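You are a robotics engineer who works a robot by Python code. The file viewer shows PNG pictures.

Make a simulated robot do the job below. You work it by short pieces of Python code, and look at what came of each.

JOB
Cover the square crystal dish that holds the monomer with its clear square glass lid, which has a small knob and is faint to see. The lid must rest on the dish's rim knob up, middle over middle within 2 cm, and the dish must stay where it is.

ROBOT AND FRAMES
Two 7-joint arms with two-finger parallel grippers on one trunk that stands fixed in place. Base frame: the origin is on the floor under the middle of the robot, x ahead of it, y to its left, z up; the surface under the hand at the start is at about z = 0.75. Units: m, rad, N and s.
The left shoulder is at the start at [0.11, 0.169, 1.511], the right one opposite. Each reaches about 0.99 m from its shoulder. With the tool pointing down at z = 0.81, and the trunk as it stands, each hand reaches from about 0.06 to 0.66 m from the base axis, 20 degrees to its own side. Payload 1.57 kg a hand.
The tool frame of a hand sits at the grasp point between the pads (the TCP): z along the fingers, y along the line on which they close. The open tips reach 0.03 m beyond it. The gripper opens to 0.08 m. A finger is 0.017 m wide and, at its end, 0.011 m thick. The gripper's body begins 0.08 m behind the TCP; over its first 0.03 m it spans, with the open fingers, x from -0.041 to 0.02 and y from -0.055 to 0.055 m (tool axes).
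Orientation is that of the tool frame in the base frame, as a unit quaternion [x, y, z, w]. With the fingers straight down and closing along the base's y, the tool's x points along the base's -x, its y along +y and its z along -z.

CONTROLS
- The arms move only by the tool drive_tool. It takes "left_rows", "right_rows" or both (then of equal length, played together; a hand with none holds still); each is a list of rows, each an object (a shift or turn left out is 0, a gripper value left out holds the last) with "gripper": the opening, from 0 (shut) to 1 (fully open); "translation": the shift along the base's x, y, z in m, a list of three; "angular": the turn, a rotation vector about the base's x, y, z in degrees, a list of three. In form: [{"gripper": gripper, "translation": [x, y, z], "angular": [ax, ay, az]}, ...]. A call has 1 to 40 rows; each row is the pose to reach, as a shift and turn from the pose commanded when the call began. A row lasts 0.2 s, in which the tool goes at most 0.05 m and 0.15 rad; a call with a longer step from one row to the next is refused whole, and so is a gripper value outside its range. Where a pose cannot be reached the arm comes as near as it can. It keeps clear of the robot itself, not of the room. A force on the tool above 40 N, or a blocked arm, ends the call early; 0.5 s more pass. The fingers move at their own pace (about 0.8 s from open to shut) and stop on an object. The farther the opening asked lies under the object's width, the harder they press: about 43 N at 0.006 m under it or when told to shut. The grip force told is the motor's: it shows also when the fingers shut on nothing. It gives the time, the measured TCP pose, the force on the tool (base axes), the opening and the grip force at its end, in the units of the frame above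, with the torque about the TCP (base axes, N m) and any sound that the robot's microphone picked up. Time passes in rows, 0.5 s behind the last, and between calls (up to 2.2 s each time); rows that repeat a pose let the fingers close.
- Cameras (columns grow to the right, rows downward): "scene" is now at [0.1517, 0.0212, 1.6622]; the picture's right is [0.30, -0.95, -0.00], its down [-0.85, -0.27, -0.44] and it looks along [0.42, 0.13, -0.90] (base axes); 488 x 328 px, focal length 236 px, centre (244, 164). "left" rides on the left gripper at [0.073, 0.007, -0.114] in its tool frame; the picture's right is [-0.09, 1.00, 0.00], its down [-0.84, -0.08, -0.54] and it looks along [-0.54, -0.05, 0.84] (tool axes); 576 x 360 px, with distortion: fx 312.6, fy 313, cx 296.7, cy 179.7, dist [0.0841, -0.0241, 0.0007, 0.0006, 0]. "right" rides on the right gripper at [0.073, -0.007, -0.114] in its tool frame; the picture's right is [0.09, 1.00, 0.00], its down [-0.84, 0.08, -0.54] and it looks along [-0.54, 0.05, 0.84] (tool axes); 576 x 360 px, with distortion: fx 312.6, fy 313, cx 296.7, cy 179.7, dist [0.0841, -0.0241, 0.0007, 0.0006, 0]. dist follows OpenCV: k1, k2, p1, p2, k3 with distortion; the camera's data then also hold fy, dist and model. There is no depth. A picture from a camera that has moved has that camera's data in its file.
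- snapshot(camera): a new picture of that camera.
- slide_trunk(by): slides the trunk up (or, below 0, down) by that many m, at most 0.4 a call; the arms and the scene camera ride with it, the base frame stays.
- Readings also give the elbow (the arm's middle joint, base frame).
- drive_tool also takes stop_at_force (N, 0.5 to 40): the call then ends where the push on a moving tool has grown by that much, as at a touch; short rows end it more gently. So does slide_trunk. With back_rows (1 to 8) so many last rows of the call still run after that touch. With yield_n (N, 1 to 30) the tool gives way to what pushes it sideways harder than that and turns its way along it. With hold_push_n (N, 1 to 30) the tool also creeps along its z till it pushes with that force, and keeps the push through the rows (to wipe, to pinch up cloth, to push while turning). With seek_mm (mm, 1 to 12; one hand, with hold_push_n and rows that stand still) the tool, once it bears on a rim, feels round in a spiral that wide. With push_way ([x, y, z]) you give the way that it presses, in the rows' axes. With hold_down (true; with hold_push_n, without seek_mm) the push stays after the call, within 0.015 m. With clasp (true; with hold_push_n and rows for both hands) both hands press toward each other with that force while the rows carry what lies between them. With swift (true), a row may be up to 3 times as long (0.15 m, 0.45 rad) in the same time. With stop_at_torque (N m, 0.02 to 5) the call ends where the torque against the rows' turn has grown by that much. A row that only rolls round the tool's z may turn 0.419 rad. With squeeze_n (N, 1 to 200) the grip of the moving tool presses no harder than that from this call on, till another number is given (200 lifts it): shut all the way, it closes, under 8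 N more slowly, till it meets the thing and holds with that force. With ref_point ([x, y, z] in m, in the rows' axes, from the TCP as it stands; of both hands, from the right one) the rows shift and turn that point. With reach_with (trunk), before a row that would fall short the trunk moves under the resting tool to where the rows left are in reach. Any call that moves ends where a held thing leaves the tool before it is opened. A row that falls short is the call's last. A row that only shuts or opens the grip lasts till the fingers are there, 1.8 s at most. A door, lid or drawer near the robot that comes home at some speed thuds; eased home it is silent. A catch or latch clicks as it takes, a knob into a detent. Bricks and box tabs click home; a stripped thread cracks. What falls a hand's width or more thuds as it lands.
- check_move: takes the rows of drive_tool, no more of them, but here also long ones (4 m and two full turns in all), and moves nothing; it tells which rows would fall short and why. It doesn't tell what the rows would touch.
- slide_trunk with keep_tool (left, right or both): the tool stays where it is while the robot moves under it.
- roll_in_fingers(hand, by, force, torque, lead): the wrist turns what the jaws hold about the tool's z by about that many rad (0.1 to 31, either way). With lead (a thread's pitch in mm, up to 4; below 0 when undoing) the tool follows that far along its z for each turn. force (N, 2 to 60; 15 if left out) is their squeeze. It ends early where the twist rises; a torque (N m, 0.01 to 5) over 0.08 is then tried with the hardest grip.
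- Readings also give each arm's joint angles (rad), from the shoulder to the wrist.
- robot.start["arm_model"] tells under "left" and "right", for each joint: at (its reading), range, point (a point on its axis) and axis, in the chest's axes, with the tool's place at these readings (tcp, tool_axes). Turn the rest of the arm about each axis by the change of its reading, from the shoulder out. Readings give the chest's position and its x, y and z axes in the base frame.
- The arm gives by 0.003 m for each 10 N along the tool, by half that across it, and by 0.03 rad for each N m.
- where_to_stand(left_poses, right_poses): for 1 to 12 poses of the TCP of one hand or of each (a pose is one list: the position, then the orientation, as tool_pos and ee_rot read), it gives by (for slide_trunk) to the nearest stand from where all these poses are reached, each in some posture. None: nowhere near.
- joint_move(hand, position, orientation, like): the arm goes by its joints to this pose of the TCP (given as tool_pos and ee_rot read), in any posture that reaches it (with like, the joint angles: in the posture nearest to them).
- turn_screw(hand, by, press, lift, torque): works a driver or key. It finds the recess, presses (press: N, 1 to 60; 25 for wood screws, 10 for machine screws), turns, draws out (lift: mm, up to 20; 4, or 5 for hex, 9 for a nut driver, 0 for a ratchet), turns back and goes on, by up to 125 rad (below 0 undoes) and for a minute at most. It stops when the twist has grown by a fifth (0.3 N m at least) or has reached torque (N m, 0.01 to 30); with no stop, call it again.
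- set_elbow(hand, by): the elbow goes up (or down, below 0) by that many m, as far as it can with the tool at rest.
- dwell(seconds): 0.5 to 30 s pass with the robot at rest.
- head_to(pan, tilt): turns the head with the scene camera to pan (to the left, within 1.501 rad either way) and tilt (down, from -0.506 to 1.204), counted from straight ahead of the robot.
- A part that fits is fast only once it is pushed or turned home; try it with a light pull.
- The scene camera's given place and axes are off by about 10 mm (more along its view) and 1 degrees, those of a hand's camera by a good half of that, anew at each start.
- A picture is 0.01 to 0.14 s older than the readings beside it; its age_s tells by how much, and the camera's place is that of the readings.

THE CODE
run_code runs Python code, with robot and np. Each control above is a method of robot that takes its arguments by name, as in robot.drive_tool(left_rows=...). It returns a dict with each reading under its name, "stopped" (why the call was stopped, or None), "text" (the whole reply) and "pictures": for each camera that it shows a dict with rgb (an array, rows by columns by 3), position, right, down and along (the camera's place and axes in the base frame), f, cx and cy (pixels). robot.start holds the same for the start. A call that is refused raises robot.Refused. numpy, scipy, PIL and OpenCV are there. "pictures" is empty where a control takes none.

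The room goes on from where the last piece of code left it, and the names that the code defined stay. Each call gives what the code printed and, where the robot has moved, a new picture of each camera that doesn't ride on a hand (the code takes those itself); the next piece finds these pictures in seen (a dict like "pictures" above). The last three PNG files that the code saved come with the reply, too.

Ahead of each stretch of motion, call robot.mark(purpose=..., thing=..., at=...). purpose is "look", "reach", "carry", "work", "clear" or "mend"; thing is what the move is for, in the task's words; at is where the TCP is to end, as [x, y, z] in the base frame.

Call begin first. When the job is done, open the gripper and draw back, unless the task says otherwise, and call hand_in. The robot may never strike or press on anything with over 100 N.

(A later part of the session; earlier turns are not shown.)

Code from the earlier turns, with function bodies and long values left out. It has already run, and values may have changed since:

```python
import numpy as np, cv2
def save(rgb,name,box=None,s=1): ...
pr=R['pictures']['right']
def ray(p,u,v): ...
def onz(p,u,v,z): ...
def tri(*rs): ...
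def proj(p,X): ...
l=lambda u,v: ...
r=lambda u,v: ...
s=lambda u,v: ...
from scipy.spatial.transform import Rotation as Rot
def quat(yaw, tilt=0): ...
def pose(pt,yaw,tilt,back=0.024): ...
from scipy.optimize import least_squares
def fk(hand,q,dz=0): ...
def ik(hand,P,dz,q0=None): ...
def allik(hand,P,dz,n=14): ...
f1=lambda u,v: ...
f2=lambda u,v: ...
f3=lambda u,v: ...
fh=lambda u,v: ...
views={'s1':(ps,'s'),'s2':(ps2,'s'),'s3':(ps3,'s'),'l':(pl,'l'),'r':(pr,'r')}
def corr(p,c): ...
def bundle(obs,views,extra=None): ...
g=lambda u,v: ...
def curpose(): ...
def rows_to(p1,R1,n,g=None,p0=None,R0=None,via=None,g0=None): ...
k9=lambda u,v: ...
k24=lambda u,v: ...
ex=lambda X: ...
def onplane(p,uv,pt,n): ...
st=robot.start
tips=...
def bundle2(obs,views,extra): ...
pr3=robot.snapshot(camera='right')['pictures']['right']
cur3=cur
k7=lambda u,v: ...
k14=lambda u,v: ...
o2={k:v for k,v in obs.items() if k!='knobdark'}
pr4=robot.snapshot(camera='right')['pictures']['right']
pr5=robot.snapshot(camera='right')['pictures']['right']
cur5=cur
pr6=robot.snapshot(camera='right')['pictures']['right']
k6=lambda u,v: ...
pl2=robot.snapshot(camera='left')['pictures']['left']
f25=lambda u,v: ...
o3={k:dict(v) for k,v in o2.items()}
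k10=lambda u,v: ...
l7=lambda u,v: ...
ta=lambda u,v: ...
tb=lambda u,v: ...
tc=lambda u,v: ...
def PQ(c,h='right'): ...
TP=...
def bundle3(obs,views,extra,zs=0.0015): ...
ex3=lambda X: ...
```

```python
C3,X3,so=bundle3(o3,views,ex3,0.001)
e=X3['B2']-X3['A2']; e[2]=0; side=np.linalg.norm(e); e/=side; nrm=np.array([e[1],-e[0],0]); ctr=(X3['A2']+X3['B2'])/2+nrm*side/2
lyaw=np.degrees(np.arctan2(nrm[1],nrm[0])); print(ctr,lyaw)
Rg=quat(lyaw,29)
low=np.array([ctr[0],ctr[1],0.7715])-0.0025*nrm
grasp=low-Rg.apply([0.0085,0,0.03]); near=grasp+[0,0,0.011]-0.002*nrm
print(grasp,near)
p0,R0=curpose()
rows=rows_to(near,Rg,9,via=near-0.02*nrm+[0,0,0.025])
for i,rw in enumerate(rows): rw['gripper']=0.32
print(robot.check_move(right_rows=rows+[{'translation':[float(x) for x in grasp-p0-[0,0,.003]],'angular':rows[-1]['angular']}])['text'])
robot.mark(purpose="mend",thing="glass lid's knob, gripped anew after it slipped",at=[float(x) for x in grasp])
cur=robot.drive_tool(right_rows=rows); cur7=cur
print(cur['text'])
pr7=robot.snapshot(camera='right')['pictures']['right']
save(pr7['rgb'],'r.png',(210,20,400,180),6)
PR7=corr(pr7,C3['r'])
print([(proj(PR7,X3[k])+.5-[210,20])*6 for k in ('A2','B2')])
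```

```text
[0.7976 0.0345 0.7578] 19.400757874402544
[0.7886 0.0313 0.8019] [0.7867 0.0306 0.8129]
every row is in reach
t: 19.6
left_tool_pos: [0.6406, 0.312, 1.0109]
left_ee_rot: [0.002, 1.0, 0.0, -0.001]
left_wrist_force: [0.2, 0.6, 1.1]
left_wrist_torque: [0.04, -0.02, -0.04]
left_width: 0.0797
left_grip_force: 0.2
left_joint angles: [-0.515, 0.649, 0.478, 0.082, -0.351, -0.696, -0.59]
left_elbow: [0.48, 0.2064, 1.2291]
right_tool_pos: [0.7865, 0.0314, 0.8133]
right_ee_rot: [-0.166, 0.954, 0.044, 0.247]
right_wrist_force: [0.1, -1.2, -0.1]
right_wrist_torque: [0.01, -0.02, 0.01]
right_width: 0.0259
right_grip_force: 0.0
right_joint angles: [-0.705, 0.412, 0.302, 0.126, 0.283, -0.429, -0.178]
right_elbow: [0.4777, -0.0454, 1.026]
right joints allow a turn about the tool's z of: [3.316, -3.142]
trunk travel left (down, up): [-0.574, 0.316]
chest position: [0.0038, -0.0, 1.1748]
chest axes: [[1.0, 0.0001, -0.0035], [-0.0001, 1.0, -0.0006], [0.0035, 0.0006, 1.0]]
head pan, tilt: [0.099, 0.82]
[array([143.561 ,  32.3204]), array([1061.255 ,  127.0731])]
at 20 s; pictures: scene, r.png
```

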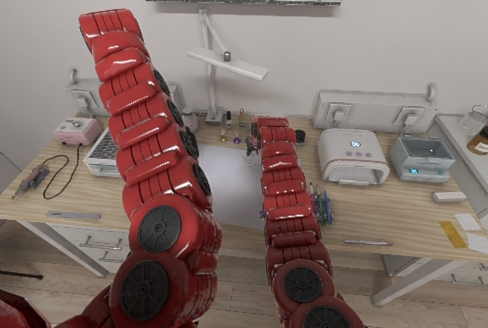

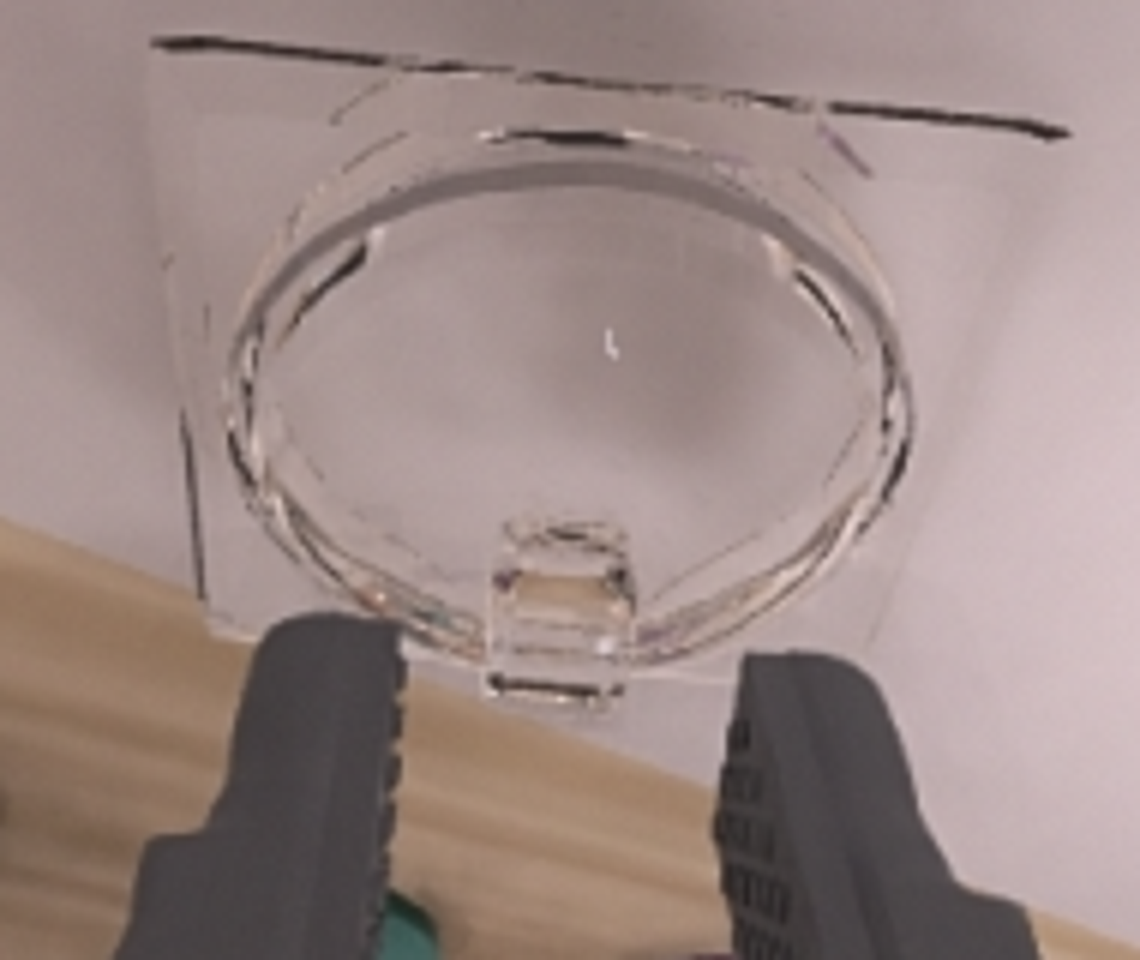

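```python
dx=0.0025*nrm
rows=[]
for i,dz in enumerate([-0.003,-0.006]+list(-0.0075-0.001*np.arange(10))):
    a=min(1,(i+1)/2)
    rows.append({'translation':[float(dx[0]*a),float(dx[1]*a),float(dz)],'gripper':0.24})
cur=robot.drive_tool(right_rows=rows,stop_at_force=2.5); cur8=cur
print(cur['text'])
pr8=robot.snapshot(camera='right')['pictures']['right']
save(pr8['rgb'],'r.png',(210,20,400,180),6)
p0,R0=curpose()
print('tip centre',p0+R0.apply([0,0,.03]),'low corner',p0+R0.apply([.0085,0,.03]))
```

```text
t: 22.4
left_tool_pos: [0.6405, 0.312, 1.011]
left_ee_rot: [0.002, 1.0, 0.0, -0.001]
left_wrist_force: [-0.2, -0.6, 0.8]
left_wrist_torque: [0.03, -0.02, -0.01]
left_width: 0.0797
left_grip_force: 0.2
left_joint angles: [-0.513, 0.649, 0.478, 0.08, -0.351, -0.696, -0.59]
left_elbow: [0.4811, 0.2058, 1.2267]
right_tool_pos: [0.789, 0.033, 0.8012]
right_ee_rot: [-0.167, 0.953, 0.044, 0.247]
right_wrist_force: [-1.1, -0.6, 1.5]
right_wrist_torque: [-0.02, -0.01, 0.03]
right_width: 0.0192
right_grip_force: 0.2
right_joint angles: [-0.688, 0.421, 0.286, 0.103, 0.262, -0.407, -0.192]
right_elbow: [0.4818, -0.045, 1.0246]
right joints allow a turn about the tool's z of: [3.316, -3.142]
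trunk travel left (down, up): [-0.574, 0.316]
chest position: [0.0035, -0.0, 1.1748]
chest axes: [[1.0, 0.0, -0.0032], [0.0, 1.0, -0.0006], [0.0032, 0.0006, 1.0]]
head pan, tilt: [0.099, 0.82]
stopped in row 11 (right hand): the force on the tool changed by as much as was asked; the commanded pose now lies on the row's line, as far along as the tool got
tip centre [0.8027 0.038  0.775 ] low corner [0.7957 0.0355 0.7708]
at 22 s; pictures: scene, r.png
```

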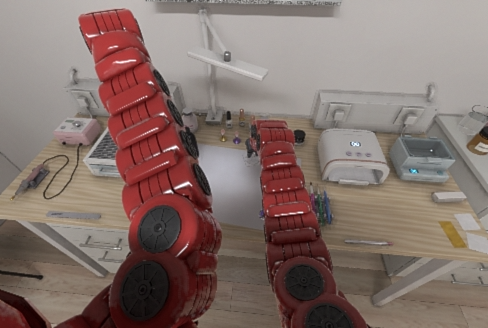

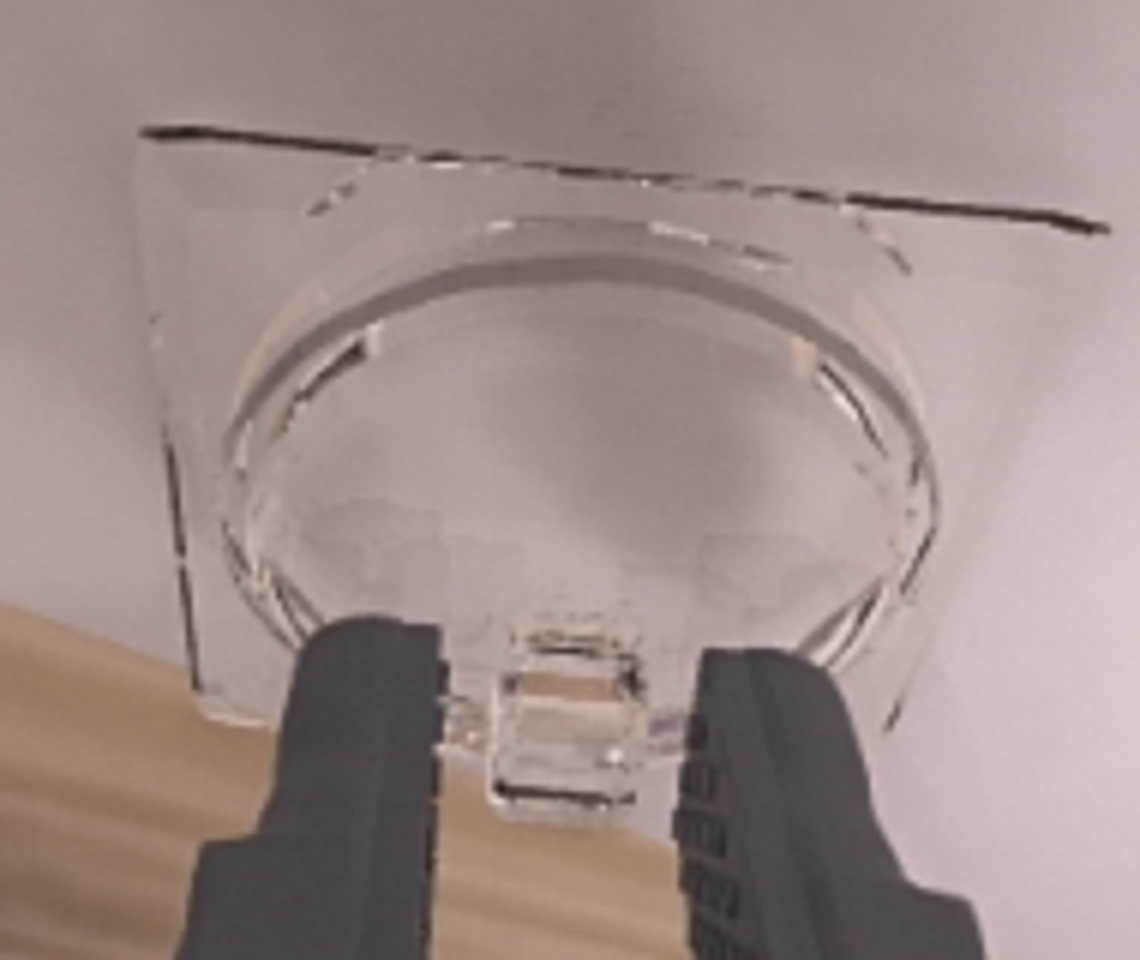

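```python
cur=robot.drive_tool(right_rows=[{'gripper':0.0}],squeeze_n=32); cur9=cur
print(cur['text'])
pr9=robot.snapshot(camera='right')['pictures']['right']
save(pr9['rgb'],'r.png',(210,20,400,180),6)
```

```text
t: 23.8
left_tool_pos: [0.6404, 0.3119, 1.0111]
left_ee_rot: [0.002, 1.0, 0.0, -0.001]
left_wrist_force: [0.1, -0.4, -0.3]
left_mean force: [-0.03, -0.01, -0.01]
left_wrist_torque: [-0.02, -0.01, 0.01]
left_width: 0.0797
left_grip_force: 0.1
left_joint angles: [-0.513, 0.649, 0.478, 0.08, -0.351, -0.696, -0.59]
left_elbow: [0.4761, 0.2051, 1.2309]
right_tool_pos: [0.7875, 0.032, 0.8018]
right_ee_rot: [-0.167, 0.954, 0.043, 0.246]
right_wrist_force: [0.2, -1.4, 3.1]
right_mean force: [0.05, -0.57, 3.05]
right_wrist_torque: [-0.02, 0.02, 0.03]
right_width: 0.011
right_grip_force: 26.3
right_joint angles: [-0.689, 0.417, 0.286, 0.106, 0.264, -0.41, -0.19]
right_elbow: [0.4818, -0.045, 1.0246]
right joints allow a turn about the tool's z of: [3.316, -3.142]
trunk travel left (down, up): [-0.574, 0.316]
chest position: [0.0033, -0.0001, 1.1748]
chest axes: [[1.0, 0.0, -0.0031], [0.0, 1.0, -0.0005], [0.0031, 0.0005, 1.0]]
head pan, tilt: [0.099, 0.82]
at 24 s; pictures: scene, r.png
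```

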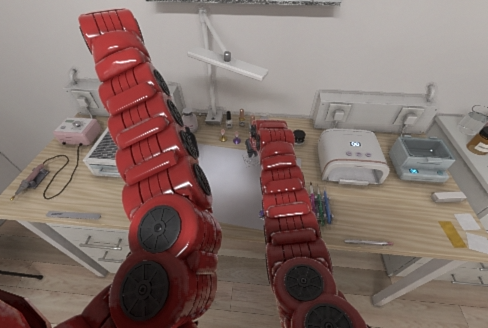

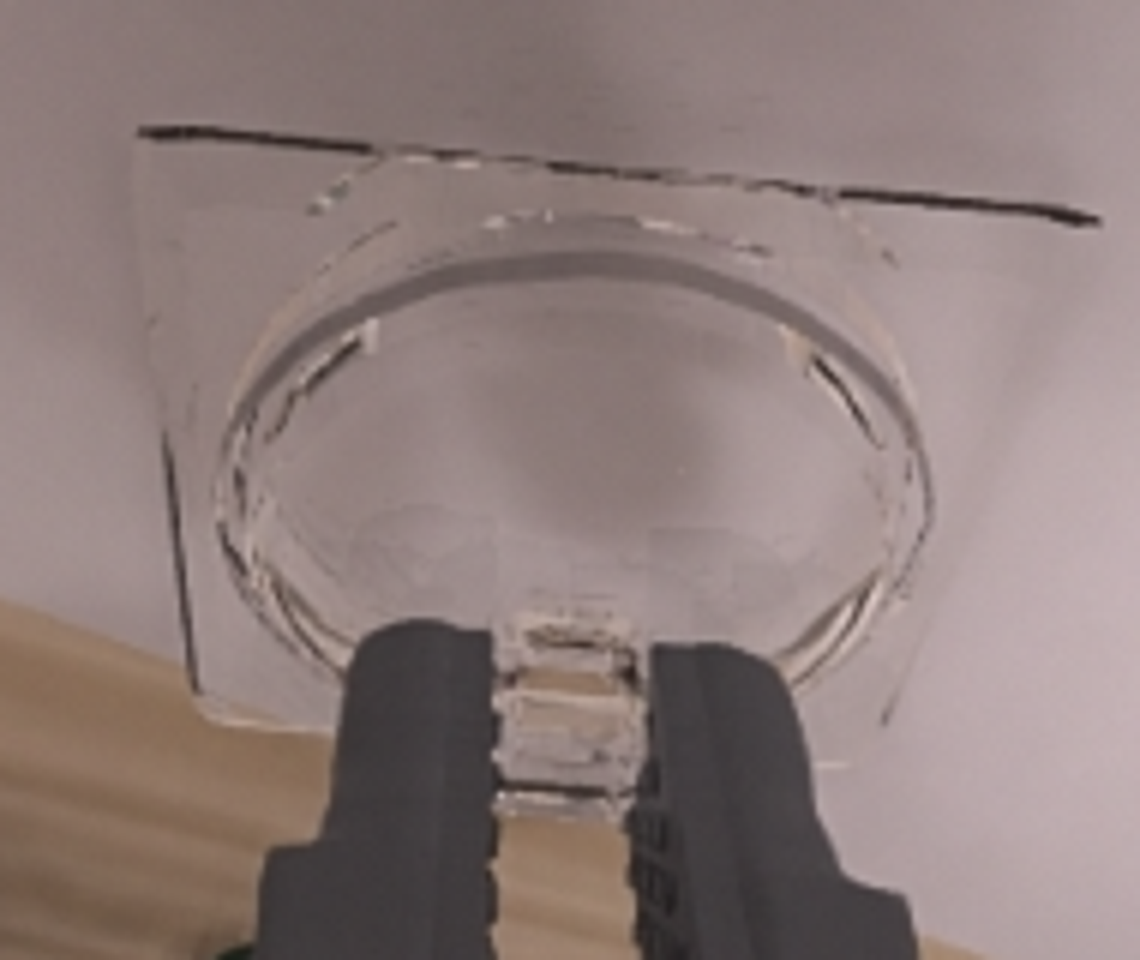

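```python
Pg,Rgr=curpose()
robot.mark(purpose="carry",thing="glass lid to the crystal dish",at=[0.548,-0.043,0.838])
rows=[{'translation':[float(-0.25*z*nrm[0]),float(-0.25*z*nrm[1]),z]} for z in (0.002,0.005,0.009,0.012,0.013)]
cur=robot.drive_tool(right_rows=rows); cur10=cur
print(cur['stopped'],cur['t'],cur['right_tool_pos'],cur['right_ee_rot'],cur['right_wrist_force'],cur['right_width'],cur['right_grip_force'])
pr10=robot.snapshot(camera='right')['pictures']['right']
save(pr10['rgb'],'r.png',(210,20,400,180),6)
```

```text
None 25.1 [0.7857, 0.0314, 0.8136] [-0.167, 0.954, 0.043, 0.246] [0.3, 0.1, -1.5] 0.011 25.7
at 25 s; pictures: scene, r.png
```

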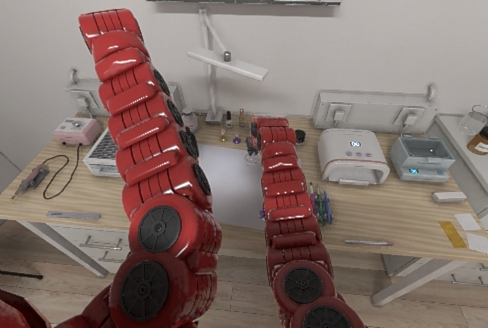

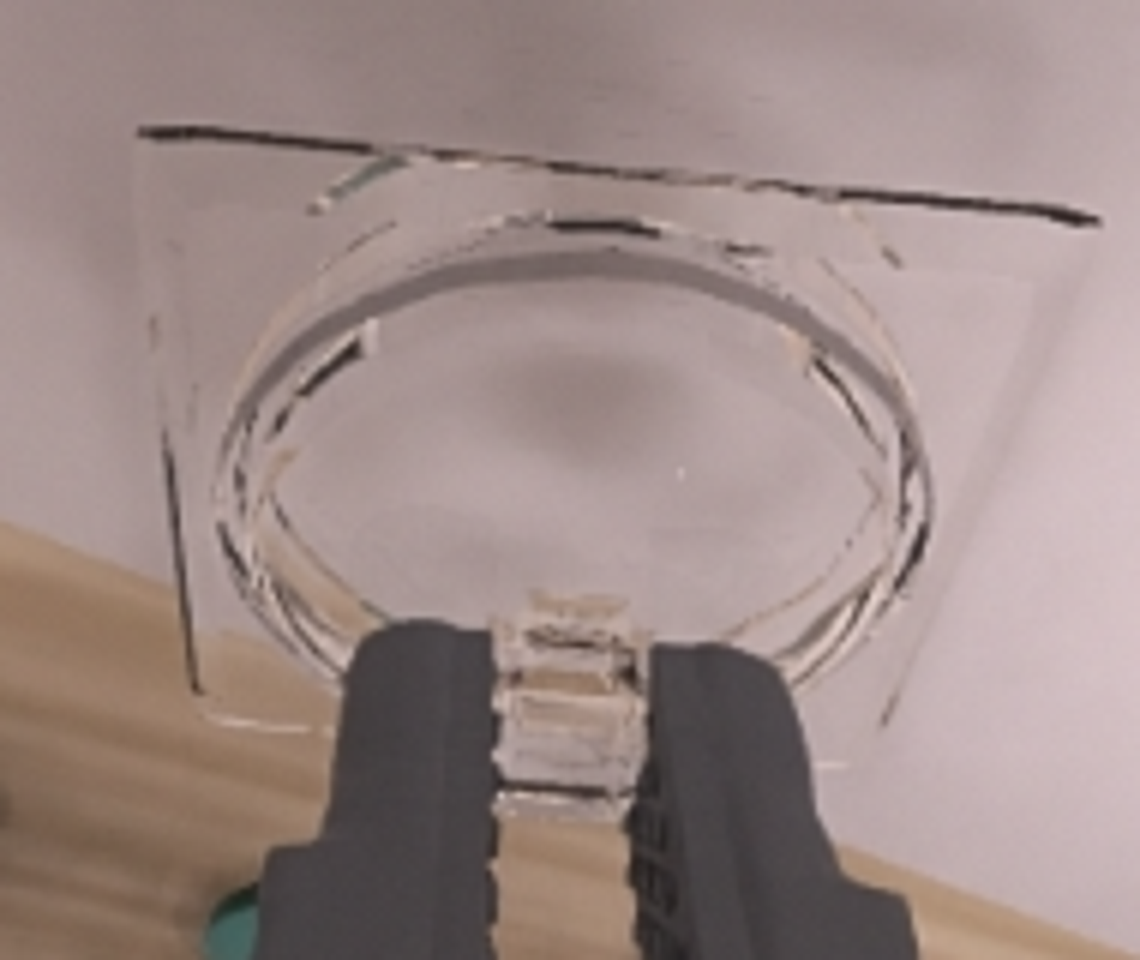

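```python
lid_b=np.array([ctr[0],ctr[1],X3['A2'][2]])     # middle of the plate's underside, as gripped
P9=corr(pr9,C3['r']); a=onz(P9,*k6(137,131),lid_b[2]); b=onz(P9,*k6(1103,222),lid_b[2])
e=b-a; sd=np.linalg.norm(e); e/=sd; n_=np.array([e[1],-e[0],0]); lid_b=(a+b)/2+n_*sd/2; lyaw=np.degrees(np.arctan2(n_[1],n_[0]))
print(sd,lyaw,lid_b)
lid_in_tool=Rgr.inv().apply(lid_b-Pg); print(lid_in_tool)
fl,fr=X3['dishFL'],X3['dishFR']; e=(fl-fr); ds=np.linalg.norm(e); e/=ds; dn=np.array([e[1],-e[0],0]); dyaw=np.degrees(np.arctan2(dn[1],dn[0]))
dish=(fl+fr)/2-dn*ds/2
Rd=Rot.from_euler('z',dyaw-lyaw,degrees=True)*Rgr
place=dish-Rd.apply(lid_in_tool); print('place',place,dyaw)
p0,R0=curpose()
M=np.array([0.68,-0.003,0.835]); RM=Rot.from_euler('z',5-lyaw,degrees=True)*Rgr
def follow(q,pa,Ra,pb,Rb,dza,dzb,n=6):
    for t in np.linspace(0,1,n+1)[1:]:
        R=Rot.from_rotvec((Rb*Ra.inv()).as_rotvec()*t)*Ra
        q,er,pts=ik('right',np.r_[pa+(pb-pa)*t,R.as_quat()],dza+(dzb-dza)*t,q)
    return q,round(er,4),pts[3].round(2)
q,er,el=follow(np.array(cur['right_joint angles']),p0,R0,M,RM,-.25,-.25); print('M',q.round(2),er,el)
for dz in (-0.25,-0.15,-0.1,-0.05,0):
    q1,er1,el1=follow(q,M,RM,M,RM,-.25,dz,4)
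    q2,er2,el2=follow(q1,M,RM,place+[0,0,.025],Rd,dz,dz)
    q3,er3,el3=follow(q2,place+[0,0,.025],Rd,place,Rd,dz,dz,2)
    print(dz,q1.round(2),er1,el1,'\n    ',q2.round(2),er2,el2,q3.round(2),er3,el3)
```

```text
0.06650428955336117 19.915191579916296 [0.7975 0.0352 0.7577]
[ 0.0121 -0.0004  0.0437]
place [ 0.55   -0.0434  0.8363] -16.37921747806998
M [-1.05  0.26  0.63  0.32  0.73 -0.6   0.47] 0.0 [ 0.41 -0.12  0.95]
-0.25 [-1.05  0.26  0.63  0.32  0.73 -0.6   0.47] 0.0 [ 0.41 -0.12  0.95] 
     [-0.72  0.21  0.63  0.54  1.08 -0.68  1.34] 0.028 [ 0.39 -0.24  0.93] [-0.79  0.18  0.63  0.52  1.   -0.68  1.35] 0.0212 [ 0.38 -0.23  0.93]
-0.15 [-1.02  0.21  0.53  0.29  0.62 -0.51  0.51] 0.0 [ 0.4  -0.13  1.  ] 
     [-0.98  0.11  0.63  0.48  0.85 -0.66  1.41] 0.0 [ 0.37 -0.21  1.02] [-1.    0.09  0.6   0.47  0.76 -0.63  1.41] 0.0 [ 0.36 -0.21  1.  ]
-0.1 [-1.    0.2   0.47  0.27  0.53 -0.46  0.48] 0.0 [ 0.39 -0.12  1.03] 
     [-1.03  0.07  0.57  0.45  0.68 -0.61  1.4 ] 0.0 [ 0.36 -0.21  1.04] [-1.06  0.06  0.54  0.44  0.61 -0.59  1.39] 0.0 [ 0.35 -0.2   1.03]
-0.05 [-0.96  0.21  0.4   0.23  0.42 -0.41  0.43] 0.0 [ 0.39 -0.1   1.06] 
     [-1.06  0.05  0.49  0.42  0.5  -0.57  1.36] 0.0 [ 0.34 -0.2   1.06] [-1.09  0.05  0.46  0.4   0.44 -0.54  1.35] 0.0 [ 0.33 -0.19  1.05]
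0 [-0.86  0.23  0.3   0.17  0.28 -0.34  0.37] 0.0 [ 0.39 -0.08  1.1 ] 
     [-1.07  0.05  0.41  0.39  0.33 -0.52  1.3 ] 0.0 [ 0.32 -0.18  1.08] [-1.09  0.05  0.38  0.36  0.27 -0.49  1.29] 0.0 [ 0.31 -0.17  1.07]
at 25 s; pictures: none, as the robot has not moved
```

```python
M=np.array([0.685,-0.003,0.84]); RM=Rot.from_euler('z',5-lyaw,degrees=True)*Rgr
rows=rows_to(M,RM,11,via=p0+[-0.035,-0.012,0.015])
print(robot.check_move(right_rows=rows)['text'])
cur=robot.drive_tool(right_rows=rows); cur11=cur
print(cur['text'])
pr11=robot.snapshot(camera='right')['pictures']['right']
save(pr11['rgb'],'r.png',(210,20,400,180),6)
```

```text
every row is in reach
t: 27.9
left_tool_pos: [0.6405, 0.3119, 1.0113]
left_ee_rot: [0.002, 1.0, 0.0, -0.002]
left_wrist_force: [-0.6, 0.8, 0.3]
left_wrist_torque: [0.0, -0.02, 0.04]
left_width: 0.0797
left_grip_force: 0.0
left_joint angles: [-0.52, 0.648, 0.483, 0.079, -0.347, -0.693, -0.59]
left_elbow: [0.4802, 0.2042, 1.2293]
right_tool_pos: [0.6851, -0.0031, 0.8396]
right_ee_rot: [-0.041, 0.967, 0.012, 0.252]
right_wrist_force: [0.1, 0.0, -0.7]
right_wrist_torque: [-0.01, -0.01, 0.0]
right_width: 0.011
right_grip_force: 24.9
right_joint angles: [-0.656, 0.232, 0.405, 0.408, 0.541, -0.621, 0.476]
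right_elbow: [0.4186, -0.1141, 0.9756]
right joints allow a turn about the tool's z of: [2.967, -3.491]
trunk travel left (down, up): [-0.574, 0.316]
chest position: [0.0019, 0.0007, 1.1784]
chest axes: [[1.0, 0.0, -0.0033], [0.0, 1.0, -0.0005], [0.0033, 0.0005, 1.0]]
head pan, tilt: [0.099, 0.82]
at 28 s; pictures: scene, r.png
```

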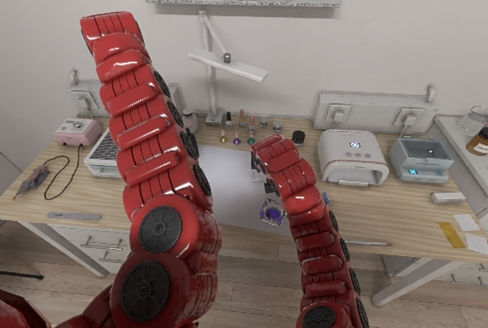

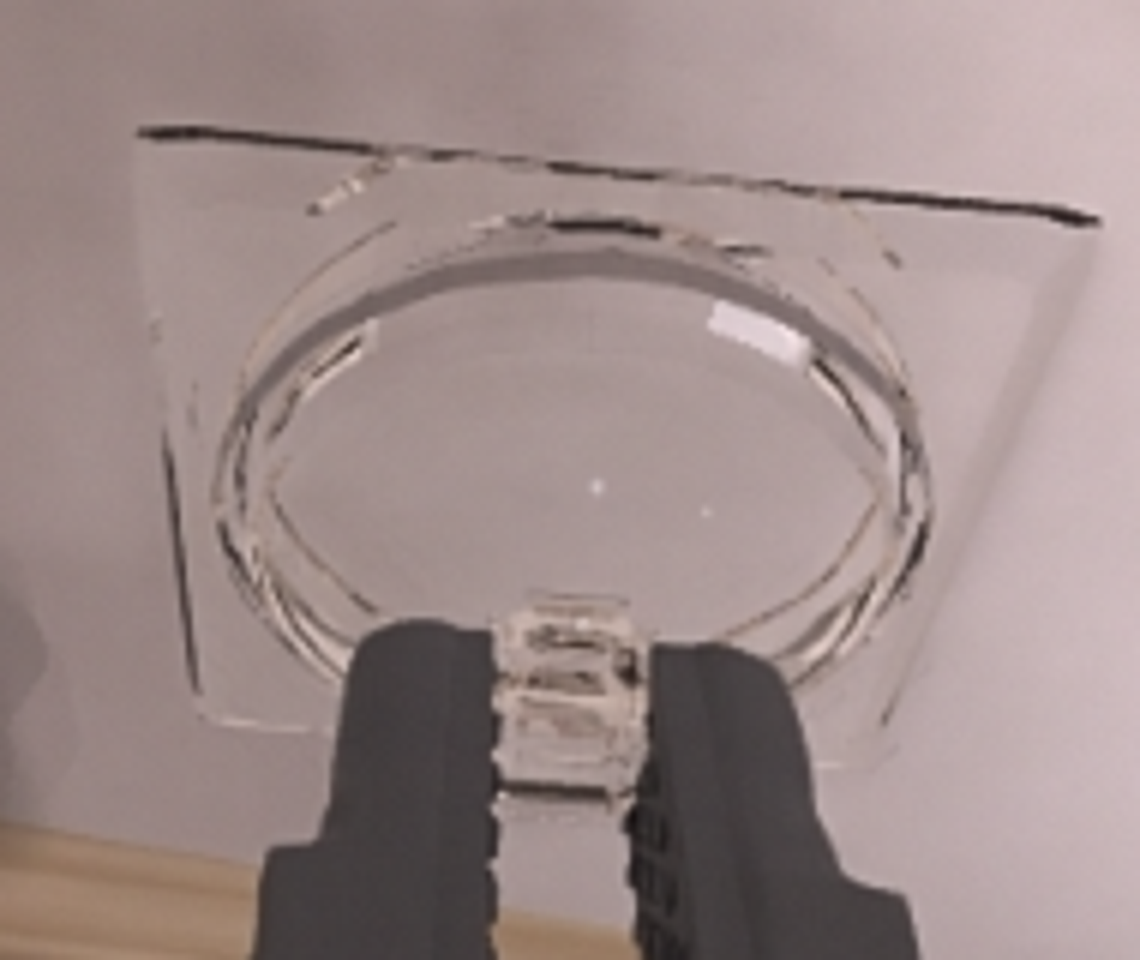

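```python
cur=robot.slide_trunk(by=0.15,keep_tool='both'); cur12=cur
print(cur['text'])
pr12=robot.snapshot(camera='right')['pictures']['right']
save(pr12['rgb'],'r.png',(210,20,400,180),4)
ps5=robot.snapshot(camera='scene')['pictures']['scene']
save(ps5['rgb'],'s.png',(230,190,310,270),12)
p0,R0=curpose()
above=place+[0,0,0.022]
rows=rows_to(above,Rd,11,via=np.array([0.64,-0.018,0.872]))
print(robot.check_move(right_rows=rows+[{'translation':[float(x) for x in place-p0-[0,0,.015]],'angular':rows[-1]['angular']}])['text'])
for rw in rows: print((p0+rw['translation']).round(3))
```

```text
t: 30.8
left_tool_pos: [0.6404, 0.3123, 1.011]
left_ee_rot: [0.002, 1.0, 0.0, -0.002]
left_wrist_force: [-0.4, -0.6, -0.7]
left_wrist_torque: [0.0, -0.03, 0.02]
left_width: 0.0797
left_grip_force: 0.1
left_joint angles: [-0.618, 0.611, 0.593, -0.023, -0.241, -0.527, -0.56]
left_elbow: [0.4776, 0.2103, 1.3021]
right_tool_pos: [0.6853, -0.003, 0.8396]
right_ee_rot: [-0.042, 0.967, 0.012, 0.253]
right_wrist_force: [-0.6, -0.5, -0.9]
right_wrist_torque: [0.0, 0.02, -0.01]
right_width: 0.011
right_grip_force: 25.3
right_joint angles: [-0.787, 0.176, 0.372, 0.302, 0.428, -0.454, 0.449]
right_elbow: [0.3905, -0.1055, 1.0501]
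trunk travel left (down, up): [-0.728, 0.162]
chest position: [0.004, 0.0006, 1.329]
chest axes: [[1.0, 0.0, -0.0032], [0.0, 1.0, -0.0004], [0.0032, 0.0004, 1.0]]
head pan, tilt: [0.099, 0.82]
every row is in reach
[ 0.68  -0.005  0.843]
[ 0.672 -0.007  0.847]
[ 0.662 -0.01   0.852]
[ 0.65  -0.014  0.856]
[ 0.636 -0.018  0.859]
[ 0.621 -0.023  0.861]
[ 0.605 -0.028  0.862]
[ 0.589 -0.032  0.862]
[ 0.573 -0.037  0.861]
[ 0.56 -0.04  0.86]
[ 0.55  -0.043  0.858]
at 31 s; pictures: scene, r.png, s.png
```

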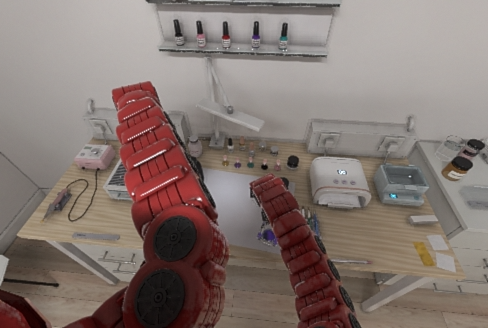

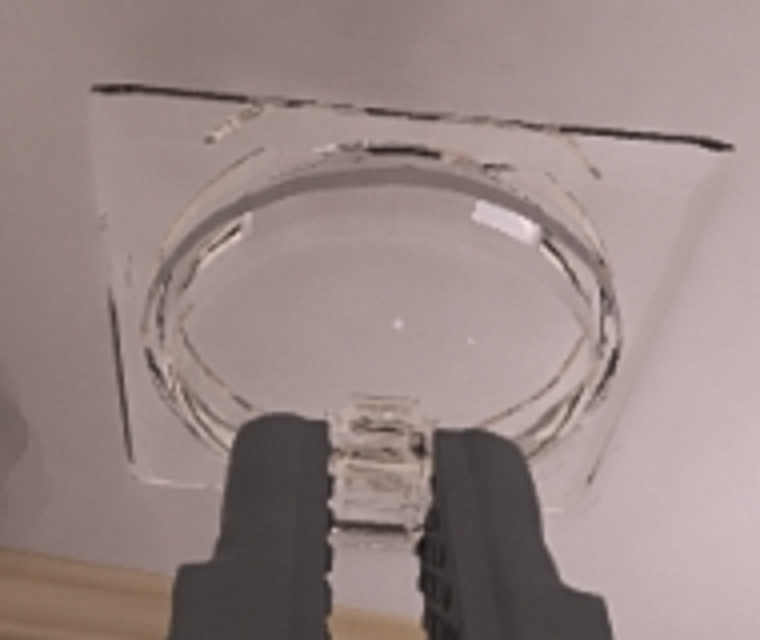

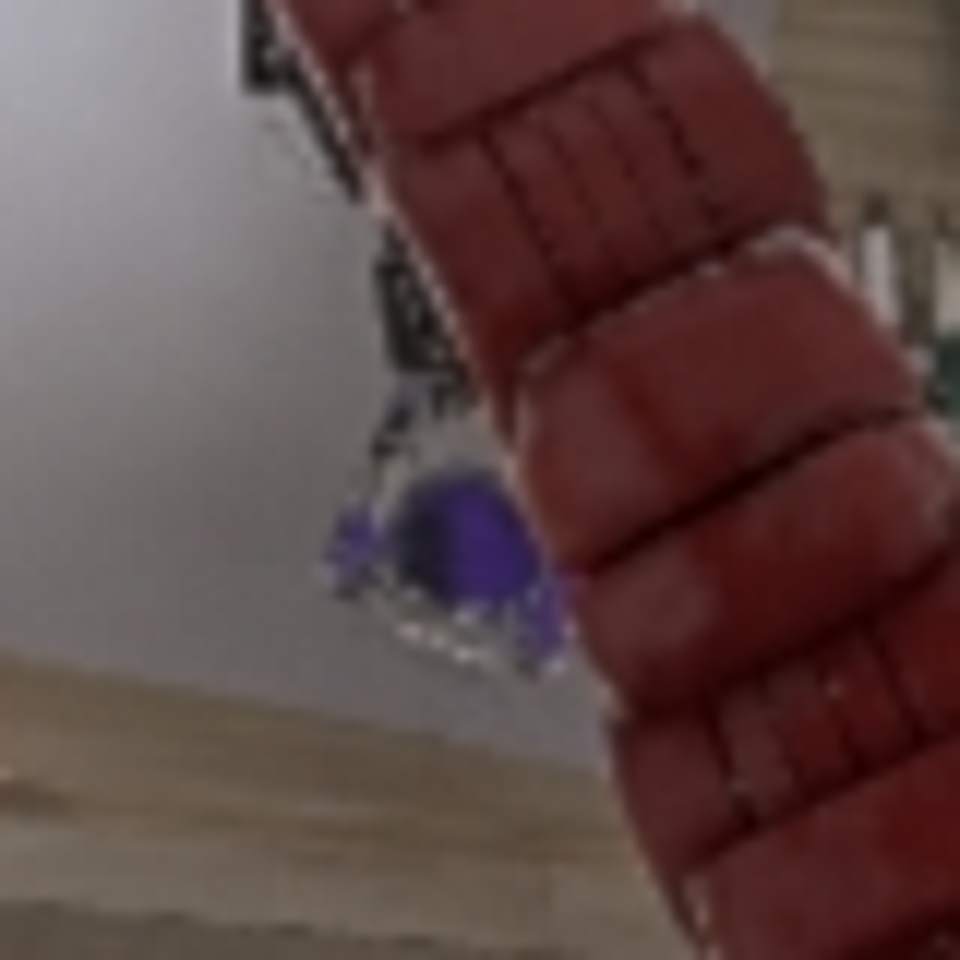

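```python
above=place+[0,0,0.025]
rows=rows_to(above,Rd,11,via=np.array([0.65,-0.014,0.88]))
robot.mark(purpose="carry",thing="glass lid to the crystal dish",at=[float(x) for x in place])
cur=robot.drive_tool(right_rows=rows); cur13=cur
print(cur['text'])
pr13=robot.snapshot(camera='right')['pictures']['right']
save(pr13['rgb'],'r.png',(190,0,420,180),5)
save(pr13['rgb'],'r2.png',s=2)
```

```text
t: 33.7
left_tool_pos: [0.6405, 0.3121, 1.0115]
left_ee_rot: [0.002, 1.0, 0.0, -0.002]
left_wrist_force: [0.8, 0.0, 0.3]
left_wrist_torque: [0.02, -0.01, 0.02]
left_width: 0.0797
left_grip_force: 0.2
left_joint angles: [-0.618, 0.611, 0.592, -0.021, -0.241, -0.529, -0.56]
left_elbow: [0.4751, 0.211, 1.3005]
right_tool_pos: [0.5488, -0.0437, 0.8622]
right_ee_rot: [0.142, 0.958, -0.038, 0.247]
right_wrist_force: [0.3, -0.4, -1.0]
right_wrist_torque: [-0.01, 0.02, 0.02]
right_width: 0.011
right_grip_force: 25.5
right_joint angles: [-0.606, 0.047, 0.335, 0.543, 0.295, -0.656, 1.073]
right_elbow: [0.3132, -0.1528, 1.0231]
right joints allow a turn about the tool's z of: [2.793, -4.363]
trunk travel left (down, up): [-0.728, 0.162]
chest position: [0.0043, -0.0002, 1.3285]
chest axes: [[1.0, 0.0, -0.003], [0.0, 1.0, -0.0004], [0.003, 0.0004, 1.0]]
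head pan, tilt: [0.099, 0.82]
at 34 s; pictures: scene, r.png, r2.png
```

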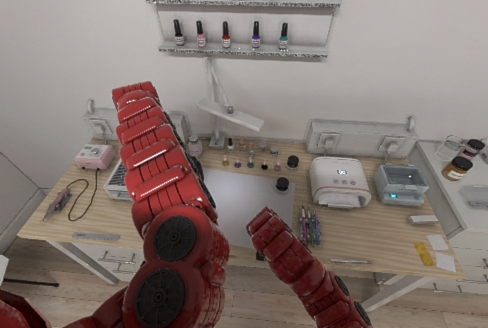

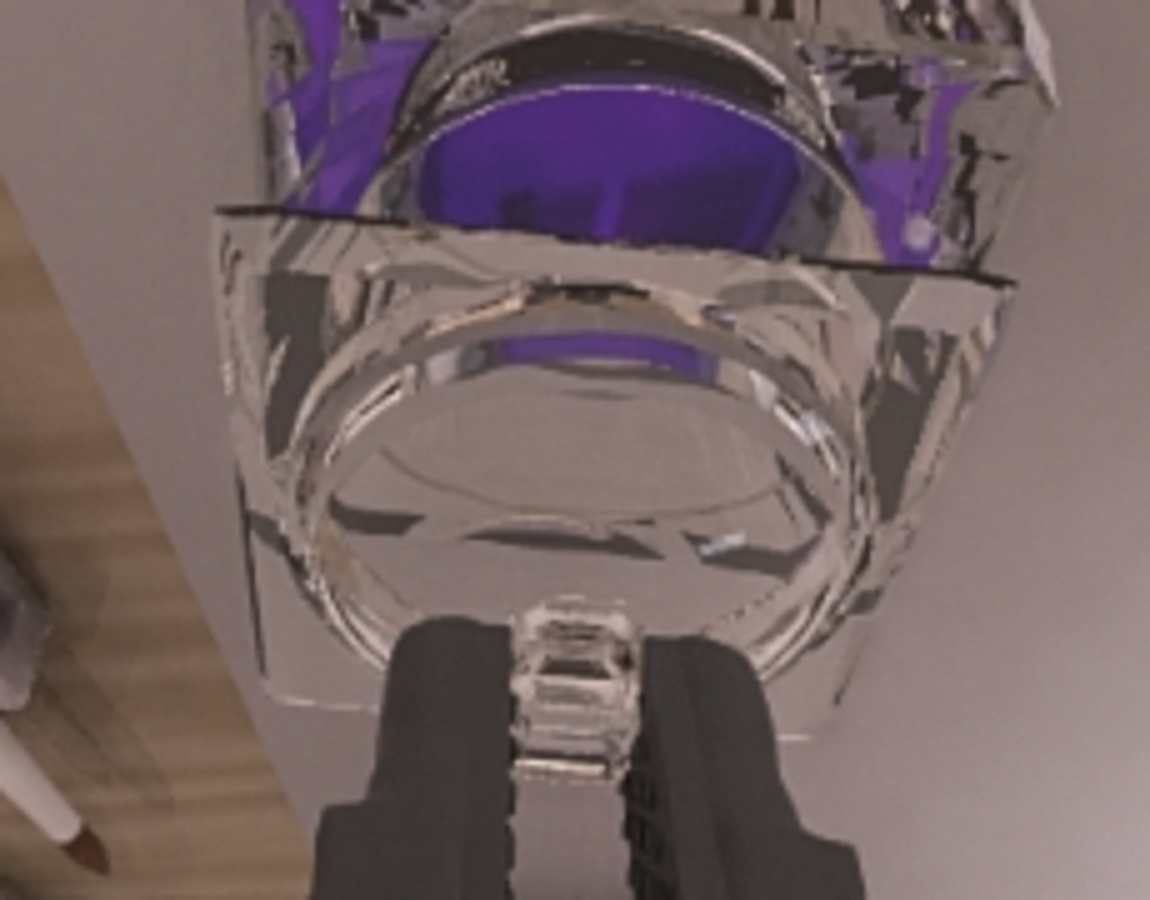

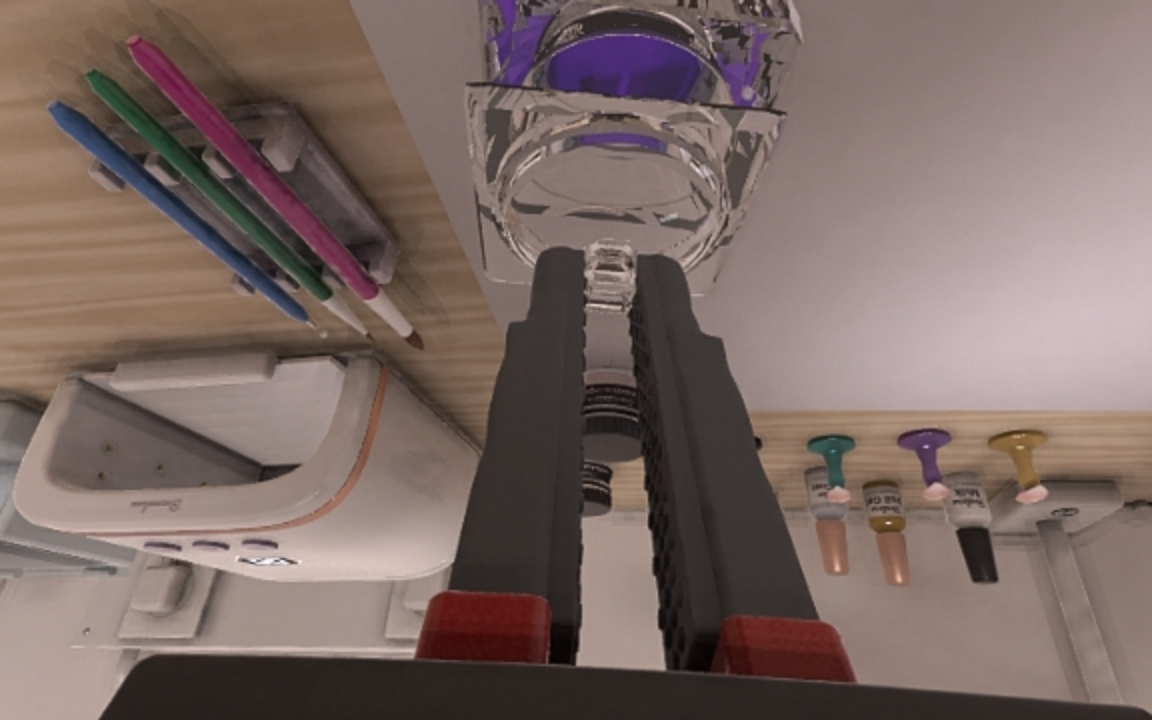

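```python
P13=corr(pr13,C3['r']); k5=lambda u,v:(190+u/5-.5,v/5-.5)
p0,R0=curpose(); lb=p0+R0.apply(lid_in_tool); print('lid bottom middle',lb)
ax=Rot.from_euler('z',dyaw,degrees=True)
loc=lambda P:(ax.inv().apply(P-lb)*1000).round(1)
for z in (0.78,0.785,0.79,0.795):
    print('z',z)
    for nm,uv in dict(nearL=(1058,105),nearL2=(1030,72),nearEdge=(820,45),sideL=(990,265),sideR0=(245,5),sideR=(268,195),farR=(250,512),farL=(878,602),boreN=(600,86),boreR=(358,208),boreL=(880,255),boreF=(620,518)).items():
        print('  ',nm,loc(onz(P13,*k5(*uv),z))[:2],end='')
    print()
    for nm in ('dishFL','dishFR'):
        print('   scene',nm,[loc(onz(corr(views[v][0],C3['s']),*uv,z))[:2] for v,uv in o3[nm].items()])
for nm,uv in (('gold',fh(1018,440)),('purple',fh(924,440))): print(nm,proj(P13,X3[nm]),uv)
save(pr13['rgb'],'r.png',(225,0,415,130),7)
```

```text
lid bottom middle [ 0.5587 -0.0472  0.8181]
z 0.78
   nearL [-24.3  42.7]   nearL2 [-27.4  38.8]   nearEdge [-28.4  17.8]   sideL [-5.2 42.4]   sideR0 [-26.8 -38.1]   sideR [ -6.  -37.7]   farR [ 45.  -44.6]   farL [53.2 45.7]   boreN [-22.3  -3.1]   boreR [ -5.5 -27.9]   boreL [-5.4 30. ]   boreF [39.8  6.4]
   scene dishFL [array([41.5, 37.1]), array([45.4, 37.8]), array([43.4, 37.2])]
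   scene dishFR [array([ 42.3, -33. ]), array([ 43.9, -33.5]), array([ 44.5, -34.9])]
z 0.785
   nearL [-27.7  40.9]   nearL2 [-30.8  37.1]   nearEdge [-31.7  16.8]   sideL [-9.3 40.6]   sideR0 [-30.1 -37.1]   sideR [-10.  -36.8]   farR [ 39.2 -43.4]   farL [47.2 43.8]   boreN [-25.8  -3.3]   boreR [ -9.6 -27.3]   boreL [-9.5 28.7]   boreF [34.2  5.9]
   scene dishFL [array([38.9, 36.6]), array([42. , 37.2]), array([40.3, 36.5])]
   scene dishFR [array([ 39.7, -33.1]), array([ 40.5, -33.6]), array([ 41.3, -35. ])]
z 0.79
   nearL [-31.2  39.1]   nearL2 [-34.1  35.4]   nearEdge [-35.   15.9]   sideL [-13.4  38.8]   sideR0 [-33.5 -36.2]   sideR [-14.1 -35.8]   farR [ 33.4 -42.2]   farL [41.1 41.9]   boreN [-29.3  -3.5]   boreR [-13.6 -26.7]   boreL [-13.6  27.3]   boreF [28.6  5.3]
   scene dishFL [array([36.3, 36.2]), array([38.5, 36.5]), array([37.1, 35.8])]
   scene dishFR [array([ 37.1, -33.2]), array([ 37. , -33.7]), array([ 38.2, -35.1])]
z 0.795
   nearL [-34.6  37.4]   nearL2 [-37.4  33.8]   nearEdge [-38.3  15. ]   sideL [-17.5  37.1]   sideR0 [-36.8 -35.2]   sideR [-18.2 -34.9]   farR [ 27.6 -41.1]   farL [35.  40.1]   boreN [-32.8  -3.8]   boreR [-17.7 -26.1]   boreL [-17.7  26. ]   boreF [23.   4.7]
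   scene dishFL [array([33.7, 35.7]), array([35. , 35.8]), array([34. , 35.2])]
   scene dishFR [array([ 34.5, -33.3]), array([ 33.6, -33.9]), array([ 35. , -35.3])]
gold [508.6599 220.1837] (508.5, 219.5)
purple [462.3253 219.1633] (461.5, 219.5)
at 34 s; pictures: r.png
```

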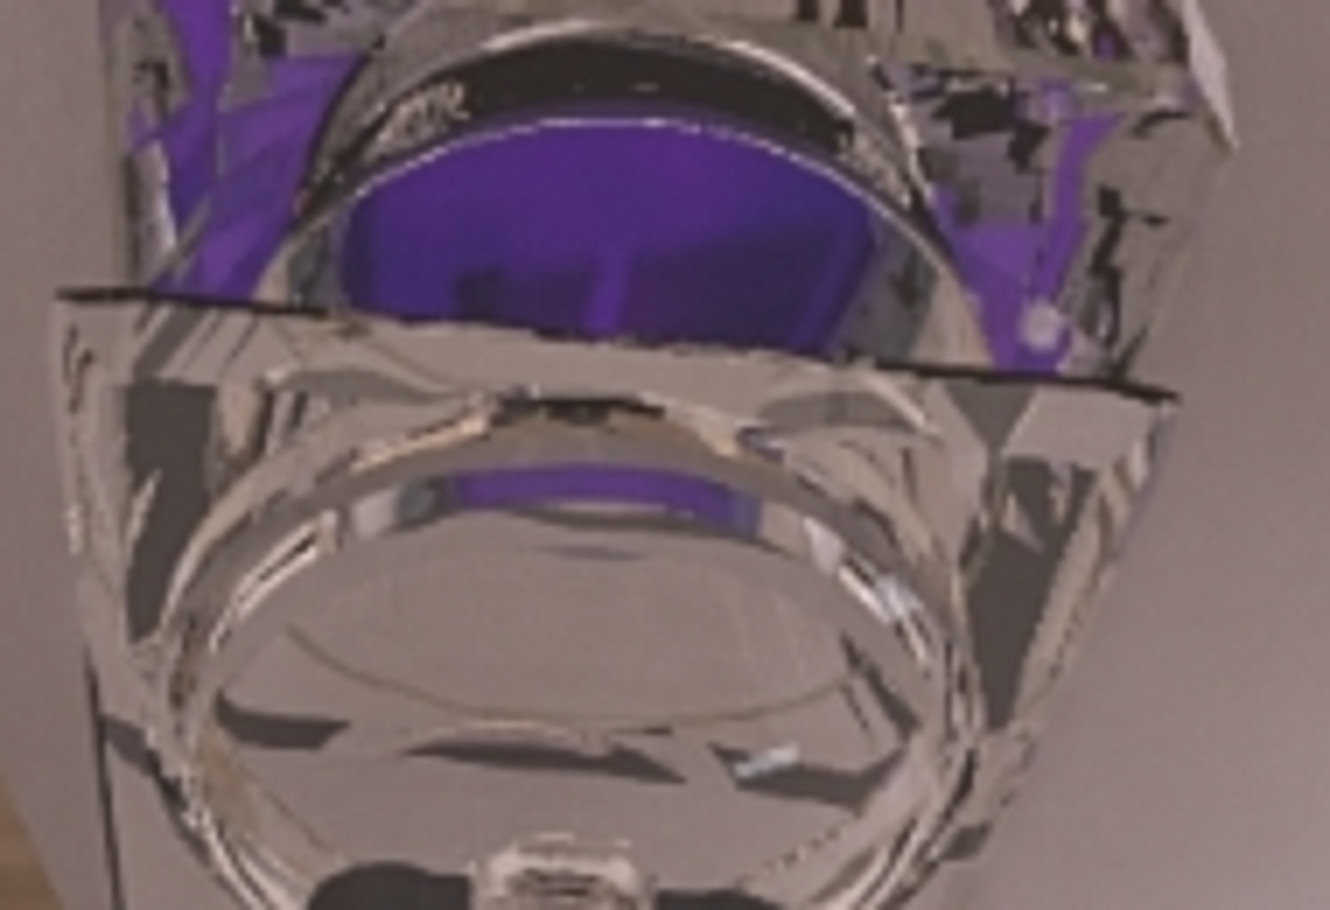

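```python
d=ax.apply([-0.0008,0.0007,0])+[0,0,-0.015]
rows=[{'translation':[float(x) for x in d*a]} for a in (0.25,0.55,0.8,0.93,1.0)]
cur=robot.drive_tool(right_rows=rows,stop_at_force=3); cur14=cur
print(cur['stopped'],cur['t'],cur['right_tool_pos'],cur['right_ee_rot'],cur['right_wrist_force'],cur['right_width'],cur['right_grip_force'])
pr14=robot.snapshot(camera='right')['pictures']['right']
save(pr14['rgb'],'r.png',(205,0,425,160),6)
p0,R0=curpose(); lb=p0+R0.apply(lid_in_tool); print(lb)
```

```text
None 35.2 [0.5487, -0.0437, 0.8485] [0.141, 0.958, -0.036, 0.246] [0.1, 0.3, -0.4] 0.011 25.5
[ 0.5586 -0.0471  0.8044]
at 35 s; pictures: scene, r.png
```

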